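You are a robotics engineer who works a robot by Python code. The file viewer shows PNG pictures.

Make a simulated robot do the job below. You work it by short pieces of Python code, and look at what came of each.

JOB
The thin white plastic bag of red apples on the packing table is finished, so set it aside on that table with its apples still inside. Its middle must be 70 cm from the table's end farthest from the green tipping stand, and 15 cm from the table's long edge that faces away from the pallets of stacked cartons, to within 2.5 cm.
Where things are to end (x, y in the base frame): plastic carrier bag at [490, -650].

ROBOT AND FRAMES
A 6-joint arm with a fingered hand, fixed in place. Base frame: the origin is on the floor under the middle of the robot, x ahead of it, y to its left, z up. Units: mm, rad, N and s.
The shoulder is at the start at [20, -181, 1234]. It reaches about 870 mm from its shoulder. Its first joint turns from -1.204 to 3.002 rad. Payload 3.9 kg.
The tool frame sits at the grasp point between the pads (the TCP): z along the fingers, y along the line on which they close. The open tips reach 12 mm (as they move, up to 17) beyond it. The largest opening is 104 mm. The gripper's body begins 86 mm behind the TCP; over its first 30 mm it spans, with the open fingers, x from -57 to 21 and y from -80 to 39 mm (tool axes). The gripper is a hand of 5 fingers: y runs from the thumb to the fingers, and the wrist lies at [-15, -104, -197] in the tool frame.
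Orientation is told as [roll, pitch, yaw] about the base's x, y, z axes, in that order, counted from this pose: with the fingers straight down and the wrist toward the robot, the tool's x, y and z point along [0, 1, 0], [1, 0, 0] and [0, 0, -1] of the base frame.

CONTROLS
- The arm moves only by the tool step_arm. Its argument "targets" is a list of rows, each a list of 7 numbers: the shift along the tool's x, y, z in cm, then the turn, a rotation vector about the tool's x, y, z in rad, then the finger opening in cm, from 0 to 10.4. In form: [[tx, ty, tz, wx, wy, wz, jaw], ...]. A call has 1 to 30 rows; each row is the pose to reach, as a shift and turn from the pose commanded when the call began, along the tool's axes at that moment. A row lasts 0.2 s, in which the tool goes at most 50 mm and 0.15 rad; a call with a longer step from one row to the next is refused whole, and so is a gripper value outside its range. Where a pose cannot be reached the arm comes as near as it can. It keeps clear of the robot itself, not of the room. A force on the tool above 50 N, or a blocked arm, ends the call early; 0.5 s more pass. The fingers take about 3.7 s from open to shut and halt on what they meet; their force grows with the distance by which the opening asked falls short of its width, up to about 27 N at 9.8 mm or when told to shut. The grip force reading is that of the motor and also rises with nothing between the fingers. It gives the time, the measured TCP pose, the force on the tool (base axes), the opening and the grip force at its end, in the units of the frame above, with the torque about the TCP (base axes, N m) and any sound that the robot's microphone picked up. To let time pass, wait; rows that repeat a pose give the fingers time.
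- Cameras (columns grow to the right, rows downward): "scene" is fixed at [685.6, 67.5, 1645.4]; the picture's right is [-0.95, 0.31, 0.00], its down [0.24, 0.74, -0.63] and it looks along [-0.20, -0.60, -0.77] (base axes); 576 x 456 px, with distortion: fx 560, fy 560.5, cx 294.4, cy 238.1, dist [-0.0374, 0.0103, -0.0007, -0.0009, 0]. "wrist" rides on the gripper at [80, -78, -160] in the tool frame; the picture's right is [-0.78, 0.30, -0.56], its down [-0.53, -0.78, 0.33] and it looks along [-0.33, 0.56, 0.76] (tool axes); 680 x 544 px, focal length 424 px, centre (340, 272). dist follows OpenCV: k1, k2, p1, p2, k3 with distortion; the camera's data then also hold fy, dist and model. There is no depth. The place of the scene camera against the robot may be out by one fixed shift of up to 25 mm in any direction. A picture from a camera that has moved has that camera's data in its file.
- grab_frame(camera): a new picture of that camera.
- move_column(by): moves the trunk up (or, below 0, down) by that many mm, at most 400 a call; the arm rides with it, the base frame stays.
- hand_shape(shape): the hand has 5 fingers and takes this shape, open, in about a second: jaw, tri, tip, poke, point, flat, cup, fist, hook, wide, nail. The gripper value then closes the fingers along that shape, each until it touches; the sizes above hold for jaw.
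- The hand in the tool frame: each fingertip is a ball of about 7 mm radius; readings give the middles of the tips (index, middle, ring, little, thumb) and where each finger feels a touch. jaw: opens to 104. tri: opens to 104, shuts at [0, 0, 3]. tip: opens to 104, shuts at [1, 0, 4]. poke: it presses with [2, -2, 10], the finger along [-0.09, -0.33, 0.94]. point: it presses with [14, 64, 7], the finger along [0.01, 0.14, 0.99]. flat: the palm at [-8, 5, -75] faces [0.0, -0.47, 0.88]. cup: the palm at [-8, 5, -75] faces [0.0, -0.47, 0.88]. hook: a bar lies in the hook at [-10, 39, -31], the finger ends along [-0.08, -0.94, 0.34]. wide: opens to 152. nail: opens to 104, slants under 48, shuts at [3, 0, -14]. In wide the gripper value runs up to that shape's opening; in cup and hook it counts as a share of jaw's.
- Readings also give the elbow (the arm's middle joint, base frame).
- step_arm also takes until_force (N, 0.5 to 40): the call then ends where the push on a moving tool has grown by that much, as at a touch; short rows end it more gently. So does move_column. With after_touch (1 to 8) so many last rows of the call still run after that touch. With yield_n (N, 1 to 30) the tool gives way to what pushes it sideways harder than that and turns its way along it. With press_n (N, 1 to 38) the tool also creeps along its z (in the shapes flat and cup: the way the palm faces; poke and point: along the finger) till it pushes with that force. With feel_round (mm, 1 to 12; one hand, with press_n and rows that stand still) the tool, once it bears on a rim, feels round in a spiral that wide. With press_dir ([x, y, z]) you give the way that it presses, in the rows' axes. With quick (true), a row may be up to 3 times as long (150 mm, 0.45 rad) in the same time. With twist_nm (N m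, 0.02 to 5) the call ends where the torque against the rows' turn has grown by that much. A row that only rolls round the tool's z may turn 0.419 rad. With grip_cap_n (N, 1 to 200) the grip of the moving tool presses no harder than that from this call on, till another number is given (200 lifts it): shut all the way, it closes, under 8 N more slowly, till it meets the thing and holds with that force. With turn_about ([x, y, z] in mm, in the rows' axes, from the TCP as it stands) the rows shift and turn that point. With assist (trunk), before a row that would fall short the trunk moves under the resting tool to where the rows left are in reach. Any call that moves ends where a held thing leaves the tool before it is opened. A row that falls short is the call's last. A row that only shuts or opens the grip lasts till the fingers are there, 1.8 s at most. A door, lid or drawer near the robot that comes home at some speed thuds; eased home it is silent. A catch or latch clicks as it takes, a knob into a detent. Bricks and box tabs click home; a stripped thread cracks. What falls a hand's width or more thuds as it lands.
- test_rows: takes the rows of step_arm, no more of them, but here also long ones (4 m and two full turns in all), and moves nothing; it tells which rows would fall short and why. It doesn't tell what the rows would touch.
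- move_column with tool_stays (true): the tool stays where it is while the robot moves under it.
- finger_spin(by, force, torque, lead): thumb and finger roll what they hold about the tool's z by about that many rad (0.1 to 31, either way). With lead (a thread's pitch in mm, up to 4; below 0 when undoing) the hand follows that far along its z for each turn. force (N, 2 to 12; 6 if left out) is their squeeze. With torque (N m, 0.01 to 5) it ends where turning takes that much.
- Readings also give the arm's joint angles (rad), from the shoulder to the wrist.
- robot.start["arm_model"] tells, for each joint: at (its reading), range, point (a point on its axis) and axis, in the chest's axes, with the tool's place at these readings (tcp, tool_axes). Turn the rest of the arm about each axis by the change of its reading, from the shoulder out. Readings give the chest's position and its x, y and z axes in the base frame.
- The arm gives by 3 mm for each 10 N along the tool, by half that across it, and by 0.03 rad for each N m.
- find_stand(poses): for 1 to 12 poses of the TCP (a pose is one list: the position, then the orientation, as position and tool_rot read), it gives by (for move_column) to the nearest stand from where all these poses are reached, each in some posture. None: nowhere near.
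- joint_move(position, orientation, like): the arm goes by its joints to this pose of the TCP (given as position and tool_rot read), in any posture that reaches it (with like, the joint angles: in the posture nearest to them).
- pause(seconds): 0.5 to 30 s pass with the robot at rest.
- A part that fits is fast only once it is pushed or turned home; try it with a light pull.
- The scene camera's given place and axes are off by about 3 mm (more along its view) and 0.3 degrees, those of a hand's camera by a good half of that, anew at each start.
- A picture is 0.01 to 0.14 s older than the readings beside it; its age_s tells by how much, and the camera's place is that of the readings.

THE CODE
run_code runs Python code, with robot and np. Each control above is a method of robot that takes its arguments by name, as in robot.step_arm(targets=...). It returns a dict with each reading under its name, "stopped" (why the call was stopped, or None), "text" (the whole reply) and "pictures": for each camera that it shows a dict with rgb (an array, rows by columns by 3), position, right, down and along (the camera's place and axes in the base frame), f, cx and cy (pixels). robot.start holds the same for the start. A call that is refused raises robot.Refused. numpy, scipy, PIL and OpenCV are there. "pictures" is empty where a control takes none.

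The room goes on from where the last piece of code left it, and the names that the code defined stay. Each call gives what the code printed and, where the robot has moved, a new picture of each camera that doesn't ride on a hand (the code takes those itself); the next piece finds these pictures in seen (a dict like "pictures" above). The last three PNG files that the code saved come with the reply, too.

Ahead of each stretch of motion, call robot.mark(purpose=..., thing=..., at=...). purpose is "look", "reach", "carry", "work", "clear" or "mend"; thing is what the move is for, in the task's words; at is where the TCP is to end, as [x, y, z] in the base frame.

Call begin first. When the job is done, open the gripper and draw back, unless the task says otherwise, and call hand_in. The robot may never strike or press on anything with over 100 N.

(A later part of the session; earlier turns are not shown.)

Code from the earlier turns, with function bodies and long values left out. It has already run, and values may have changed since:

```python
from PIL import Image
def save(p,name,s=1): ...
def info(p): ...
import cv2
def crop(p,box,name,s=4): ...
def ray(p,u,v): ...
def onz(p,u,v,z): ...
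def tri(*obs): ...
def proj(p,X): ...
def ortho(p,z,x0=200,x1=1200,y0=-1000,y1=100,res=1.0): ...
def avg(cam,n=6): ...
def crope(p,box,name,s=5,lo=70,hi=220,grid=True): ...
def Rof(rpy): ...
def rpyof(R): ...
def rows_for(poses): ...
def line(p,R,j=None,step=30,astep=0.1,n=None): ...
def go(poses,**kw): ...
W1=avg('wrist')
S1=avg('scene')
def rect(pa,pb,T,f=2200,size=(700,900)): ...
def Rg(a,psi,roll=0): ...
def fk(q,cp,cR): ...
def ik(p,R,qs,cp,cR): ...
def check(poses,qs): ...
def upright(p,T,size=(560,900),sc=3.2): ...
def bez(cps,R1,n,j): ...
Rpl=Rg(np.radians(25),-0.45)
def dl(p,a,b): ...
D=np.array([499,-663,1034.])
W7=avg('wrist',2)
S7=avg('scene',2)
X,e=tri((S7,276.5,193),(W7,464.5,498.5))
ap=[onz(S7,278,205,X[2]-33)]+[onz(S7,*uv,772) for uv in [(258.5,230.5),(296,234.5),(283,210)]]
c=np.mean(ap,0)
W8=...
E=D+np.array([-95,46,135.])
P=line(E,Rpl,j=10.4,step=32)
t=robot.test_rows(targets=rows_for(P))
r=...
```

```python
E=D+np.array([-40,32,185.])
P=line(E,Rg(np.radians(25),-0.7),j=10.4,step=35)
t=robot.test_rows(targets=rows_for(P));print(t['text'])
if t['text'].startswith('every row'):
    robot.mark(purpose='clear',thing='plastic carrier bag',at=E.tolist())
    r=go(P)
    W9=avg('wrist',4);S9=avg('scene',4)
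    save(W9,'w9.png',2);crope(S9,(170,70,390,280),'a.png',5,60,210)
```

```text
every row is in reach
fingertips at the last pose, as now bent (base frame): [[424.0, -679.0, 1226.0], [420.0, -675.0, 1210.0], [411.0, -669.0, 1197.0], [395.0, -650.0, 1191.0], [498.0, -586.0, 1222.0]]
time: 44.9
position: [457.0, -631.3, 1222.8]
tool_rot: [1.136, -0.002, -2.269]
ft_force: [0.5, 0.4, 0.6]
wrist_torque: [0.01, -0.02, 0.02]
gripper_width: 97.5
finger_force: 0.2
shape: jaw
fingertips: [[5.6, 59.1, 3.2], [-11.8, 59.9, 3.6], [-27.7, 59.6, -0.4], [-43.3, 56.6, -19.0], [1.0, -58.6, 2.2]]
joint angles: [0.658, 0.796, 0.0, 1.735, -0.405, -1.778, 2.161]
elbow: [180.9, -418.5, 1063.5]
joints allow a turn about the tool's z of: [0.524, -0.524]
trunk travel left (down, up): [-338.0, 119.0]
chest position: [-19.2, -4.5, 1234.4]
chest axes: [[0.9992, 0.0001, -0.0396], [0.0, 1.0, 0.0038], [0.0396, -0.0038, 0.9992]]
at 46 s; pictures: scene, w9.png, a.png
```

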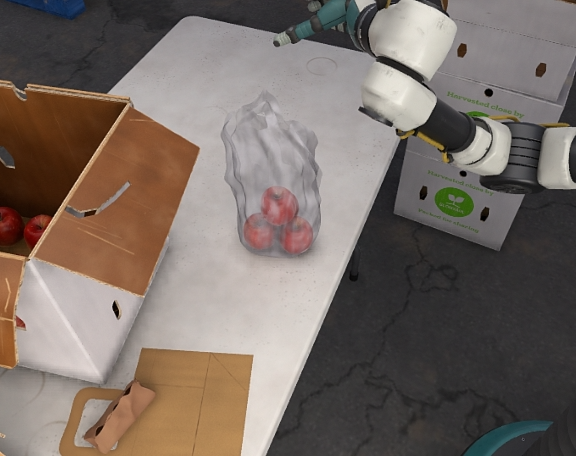

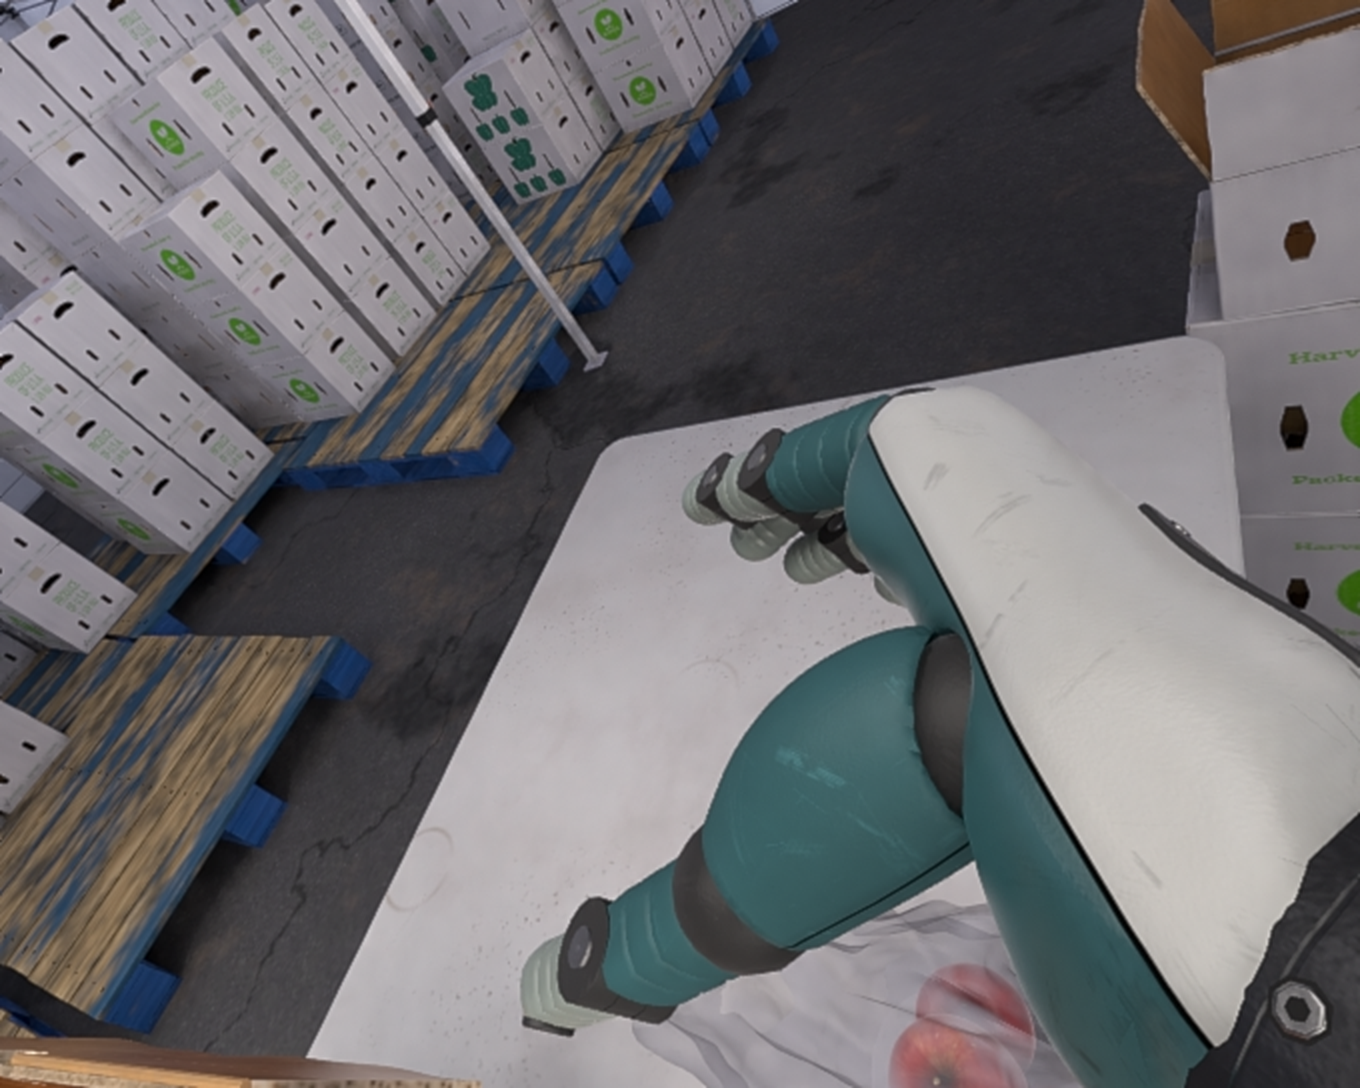

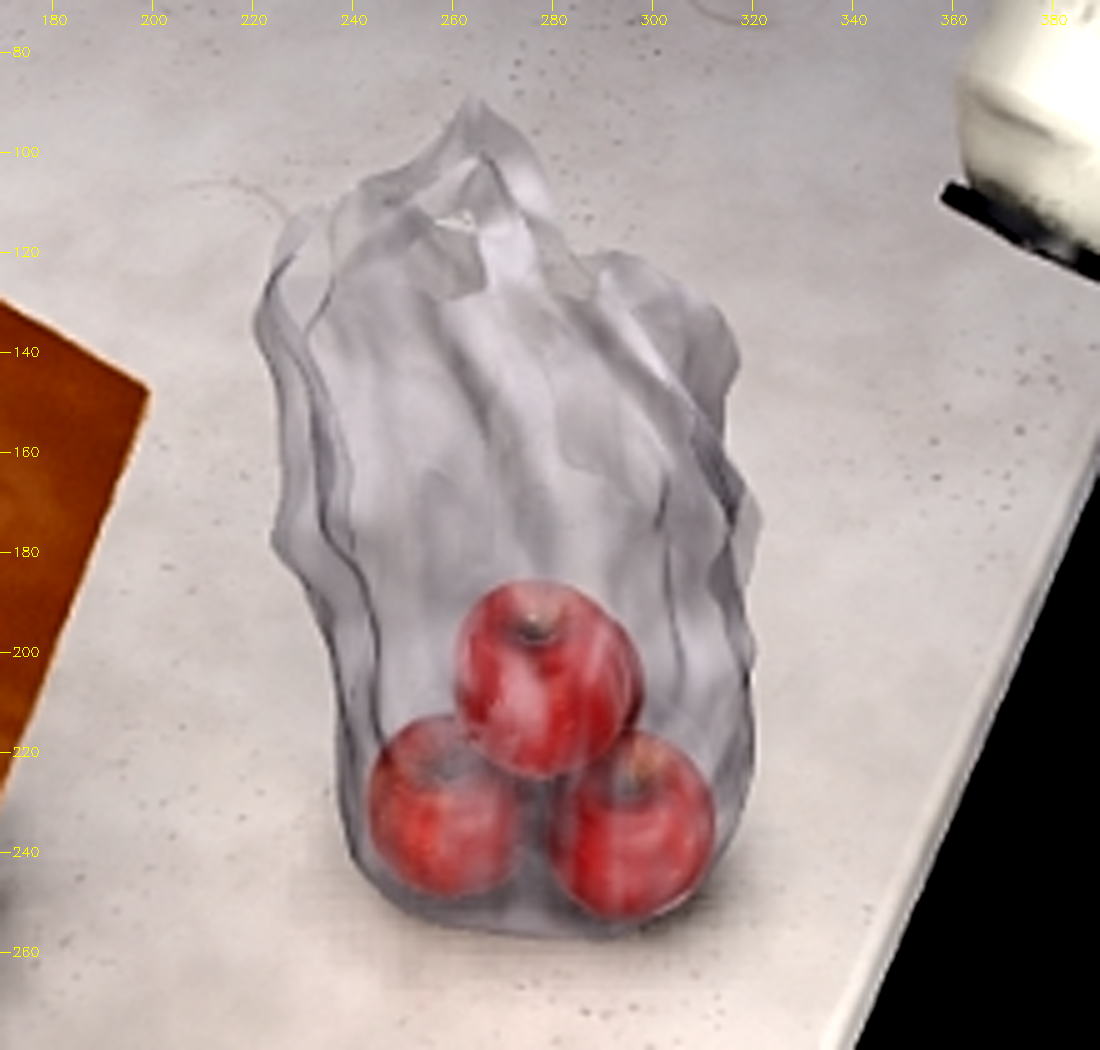

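```python
print('stem',tri((S9,276.5,193),(W8,465,497),(W9,468,541)))
print('tipA',tri((S9,264,89),(W8,274,267)))
print('tipB',tri((S9,266,101),(W8,275,318)))
print('shoulder',tri((S9,220,134),(W8,217,395),(W9,317,512)))
print('back apple',tri((S9,283.5,207),(W9,487,509)), onz(W9,487,509,775))
print('far edge',[onz(W9,467,449,z).round() for z in (760,800,850,900)],[onz(W9,490,451,z).round() for z in (760,800)])
print('near edge',[onz(S9,280,257,z).round() for z in (742,755)])
for z,l,rr in [(770,(237,228),(320,222)),(850,(235,200),(320,200)),(920,(224,178),(322,173)),(1000,(220,134),(317,141))]:
    print(z,onz(S9,*l,z).round(),onz(S9,*rr,z).round(),((onz(S9,*l,z)+onz(S9,*rr,z))/2).round())
# table edges from the wrist camera
for z in (738,745,750):
    a,b=onz(W9,320,216.5,z),onz(W9,580,170,z);c,d=onz(W9,613,190,z),onz(W9,622,280,z)
    e1,e2=onz(W1,8,342,z),onz(W1,200,540,z)
    print(z,'end',dl([486,-650],a,b),'edge',dl([486,-650],c,e2))
im=np.ascontiguousarray(S9['rgb'].astype(np.uint8));im=cv2.resize(im,None,fx=2,fy=2,interpolation=cv2.INTER_CUBIC)
for z,rad in ((760,85),(740,25)):
    pts=np.array([proj(S9,[490+rad*np.cos(t),-650+rad*np.sin(t),z]) for t in np.linspace(0,6.283,60)])*2
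    cv2.polylines(im,[pts.astype(np.int32)],True,(0,255,0),1)
cv2.line(im,tuple((proj(S9,[490,-650,740])*2).astype(int).tolist()),tuple((proj(S9,[490,-650,1090])*2).astype(int).tolist()),(0,0,255),1)
Image.fromarray(im).save('f.png')
```

```text
stem (array([ 489.8, -641.5,  878.3]), [1.5, 1.6, 0.6])
tipA (array([ 496.4, -675.1, 1087.7]), [3.9, 3.9])
tipB (array([ 499.4, -652.7, 1081.7]), [3.0, 3.0])
shoulder (array([ 576.6, -676.6, 1018.3]), [1.3, 2.3, 2.8])
back apple (array([ 465. , -686.3,  785.1]), [0.0, 0.0]) [ 465.73 -689.57  775.  ]
far edge [array([ 449., -769.,  760.]), array([ 447., -751.,  800.]), array([ 444., -729.,  850.]), array([ 442., -707.,  900.])] [array([ 424., -751.,  760.]), array([ 423., -734.,  800.])]
near edge [array([ 501., -596.,  742.]), array([ 504., -586.,  755.])]
770 [ 569. -673.  770.] [ 402. -636.  770.] [ 485. -655.  770.]
850 [ 566. -676.  850.] [ 409. -625.  850.] [ 487. -651.  850.]
920 [ 582. -670.  920.] [ 407. -627.  920.] [ 494. -649.  920.]
1000 [ 575. -698. 1000.] [ 419. -628. 1000.] [ 497. -663. 1000.]
738 end 699.2504558935102 edge 145.1775387744128
745 end 690.5801762561185 edge 146.15947354532176
750 end 684.3871193722673 edge 146.8532345236202
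at 46 s; pictures: f.png
```

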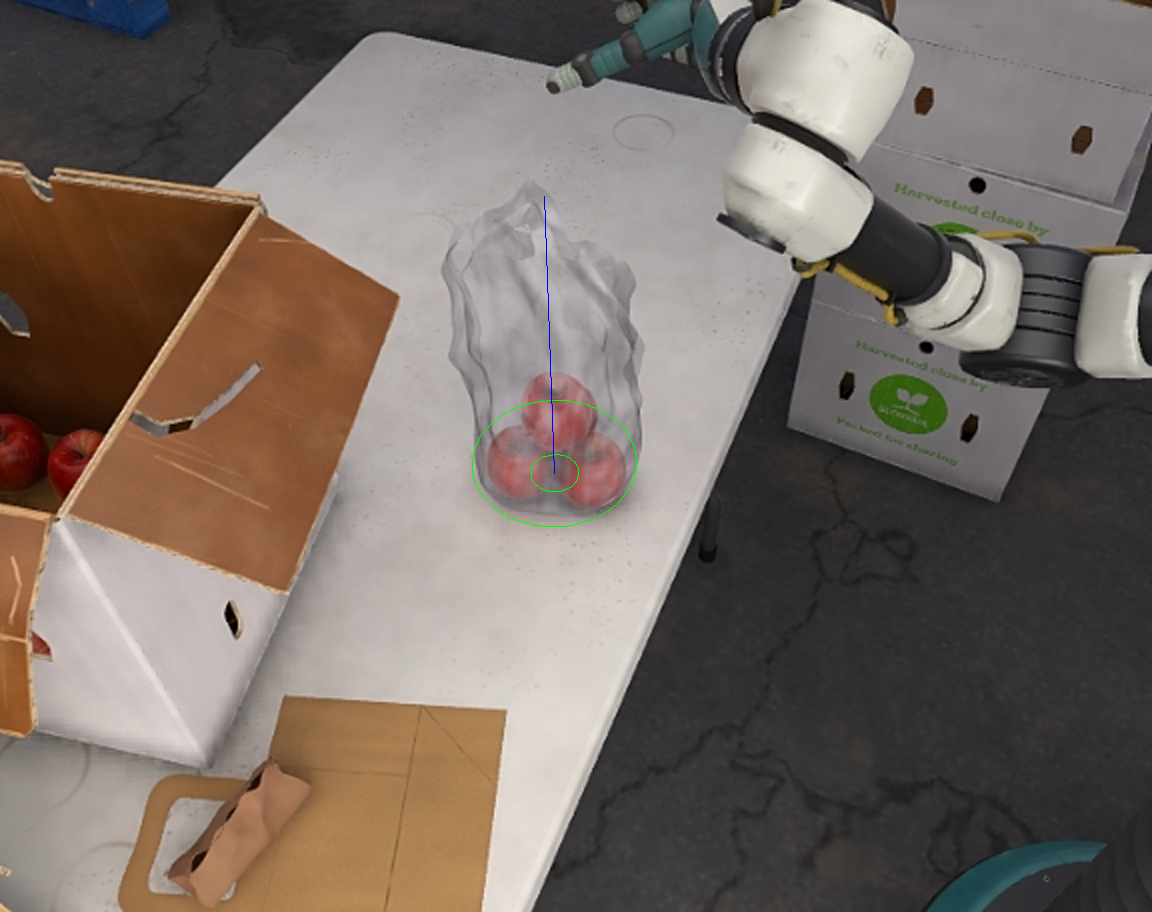

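```python
crope(W9,(390,430,560,544),'a.png',7,120,200)
crope(S9,(210,80,340,270),'b.png',6,110,200)
for s in [(322,173),(320,200),(317,141),(292,120),(316,165),(312,186)]:
    for w in [(467,449),(490,451),(449,455)]:
        print(s,w,tri((S9,*s),(W9,*w)))
for s in [(199,356),(210,367),(212,405),(228,425)]:
    for w in [(229,390),(185,412),(257,338),(268,320),(240,362)]:
        X,e=tri((S1,*s),(W1,*w))
        if e[0]<6: print('init',s,w,X,e)
```

```text
(322, 173) (467, 449) (array([ 417.2, -683.8,  893.3]), [34.2, 34.2])
(322, 173) (490, 451) (array([ 405.4, -687.6,  875.7]), [22.6, 22.6])
(322, 173) (449, 455) (array([ 430.2, -667.2,  921.6]), [42.3, 42.3])
(320, 200) (467, 449) (array([ 414.7, -719.5,  790.4]), [45.9, 45.9])
(320, 200) (490, 451) (array([ 399.3, -728.5,  760.9]), [31.8, 31.8])
(320, 200) (449, 455) (array([ 430.9, -695.5,  832.5]), [55.3, 55.3])
(317, 141) (467, 449) (array([ 425.1, -655.2,  988.2]), [16.9, 16.9])
(317, 141) (490, 451) (array([ 416.6, -653.9,  981. ]), [7.6, 7.6])
(317, 141) (449, 455) (array([ 434.9, -645.3, 1004.7]), [23.7, 23.7])
(292, 120) (467, 449) (array([ 445.2, -655.6, 1026.7]), [10.2, 10.2])
(292, 120) (490, 451) (array([ 439. , -647.6, 1029.9]), [18.5, 18.5])
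(292, 120) (449, 455) (array([ 453.2, -651.8, 1034.1]), [3.5, 3.5])
(316, 165) (467, 449) (array([ 422.3, -683.9,  909.3]), [25.5, 25.5])
(316, 165) (490, 451) (array([ 411.6, -684.8,  896.7]), [14.3, 14.3])
(316, 165) (449, 455) (array([ 434.5, -669.6,  933.6]), [33.6, 33.6])
(312, 186) (467, 449) (array([ 422.1, -717. ,  824.6]), [31.4, 31.4])
(312, 186) (490, 451) (array([ 409. , -720. ,  806.2]), [18.1, 18.1])
(312, 186) (449, 455) (array([ 436.7, -697.9,  857.8]), [40.8, 40.8])
init (199, 356) (240, 362) [ 698.4 -302.8  967.9] [1.5, 1.5]
init (210, 367) (229, 390) [ 688.7 -322.7  893.1] [0.2, 0.2]
at 46 s; pictures: a.png, b.png
```

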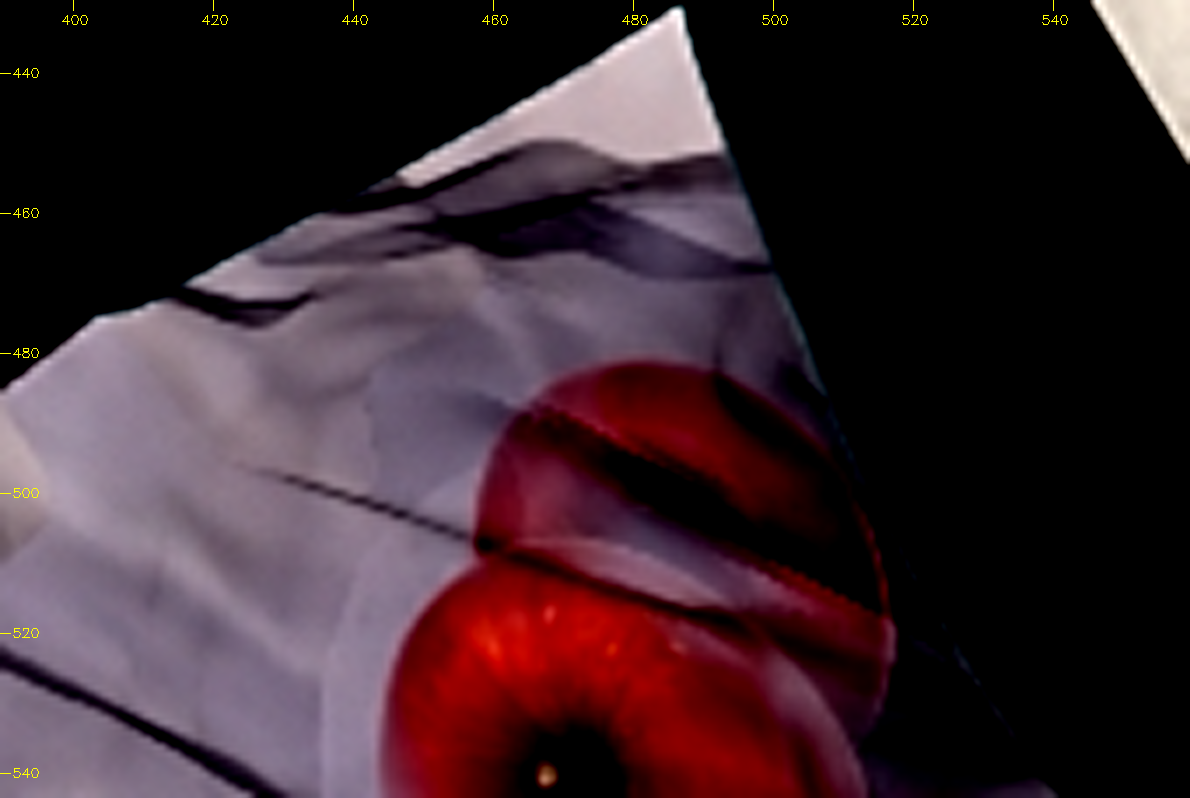

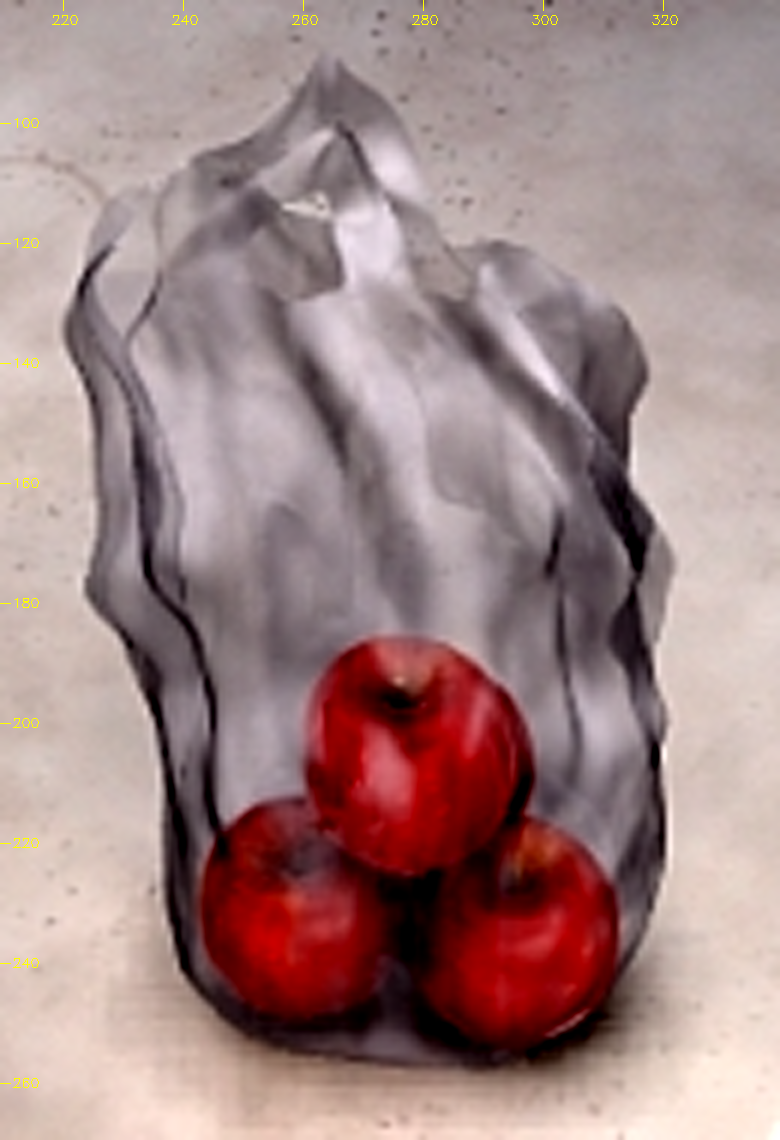

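Request:
hand_in()

```text
Handed in.
```

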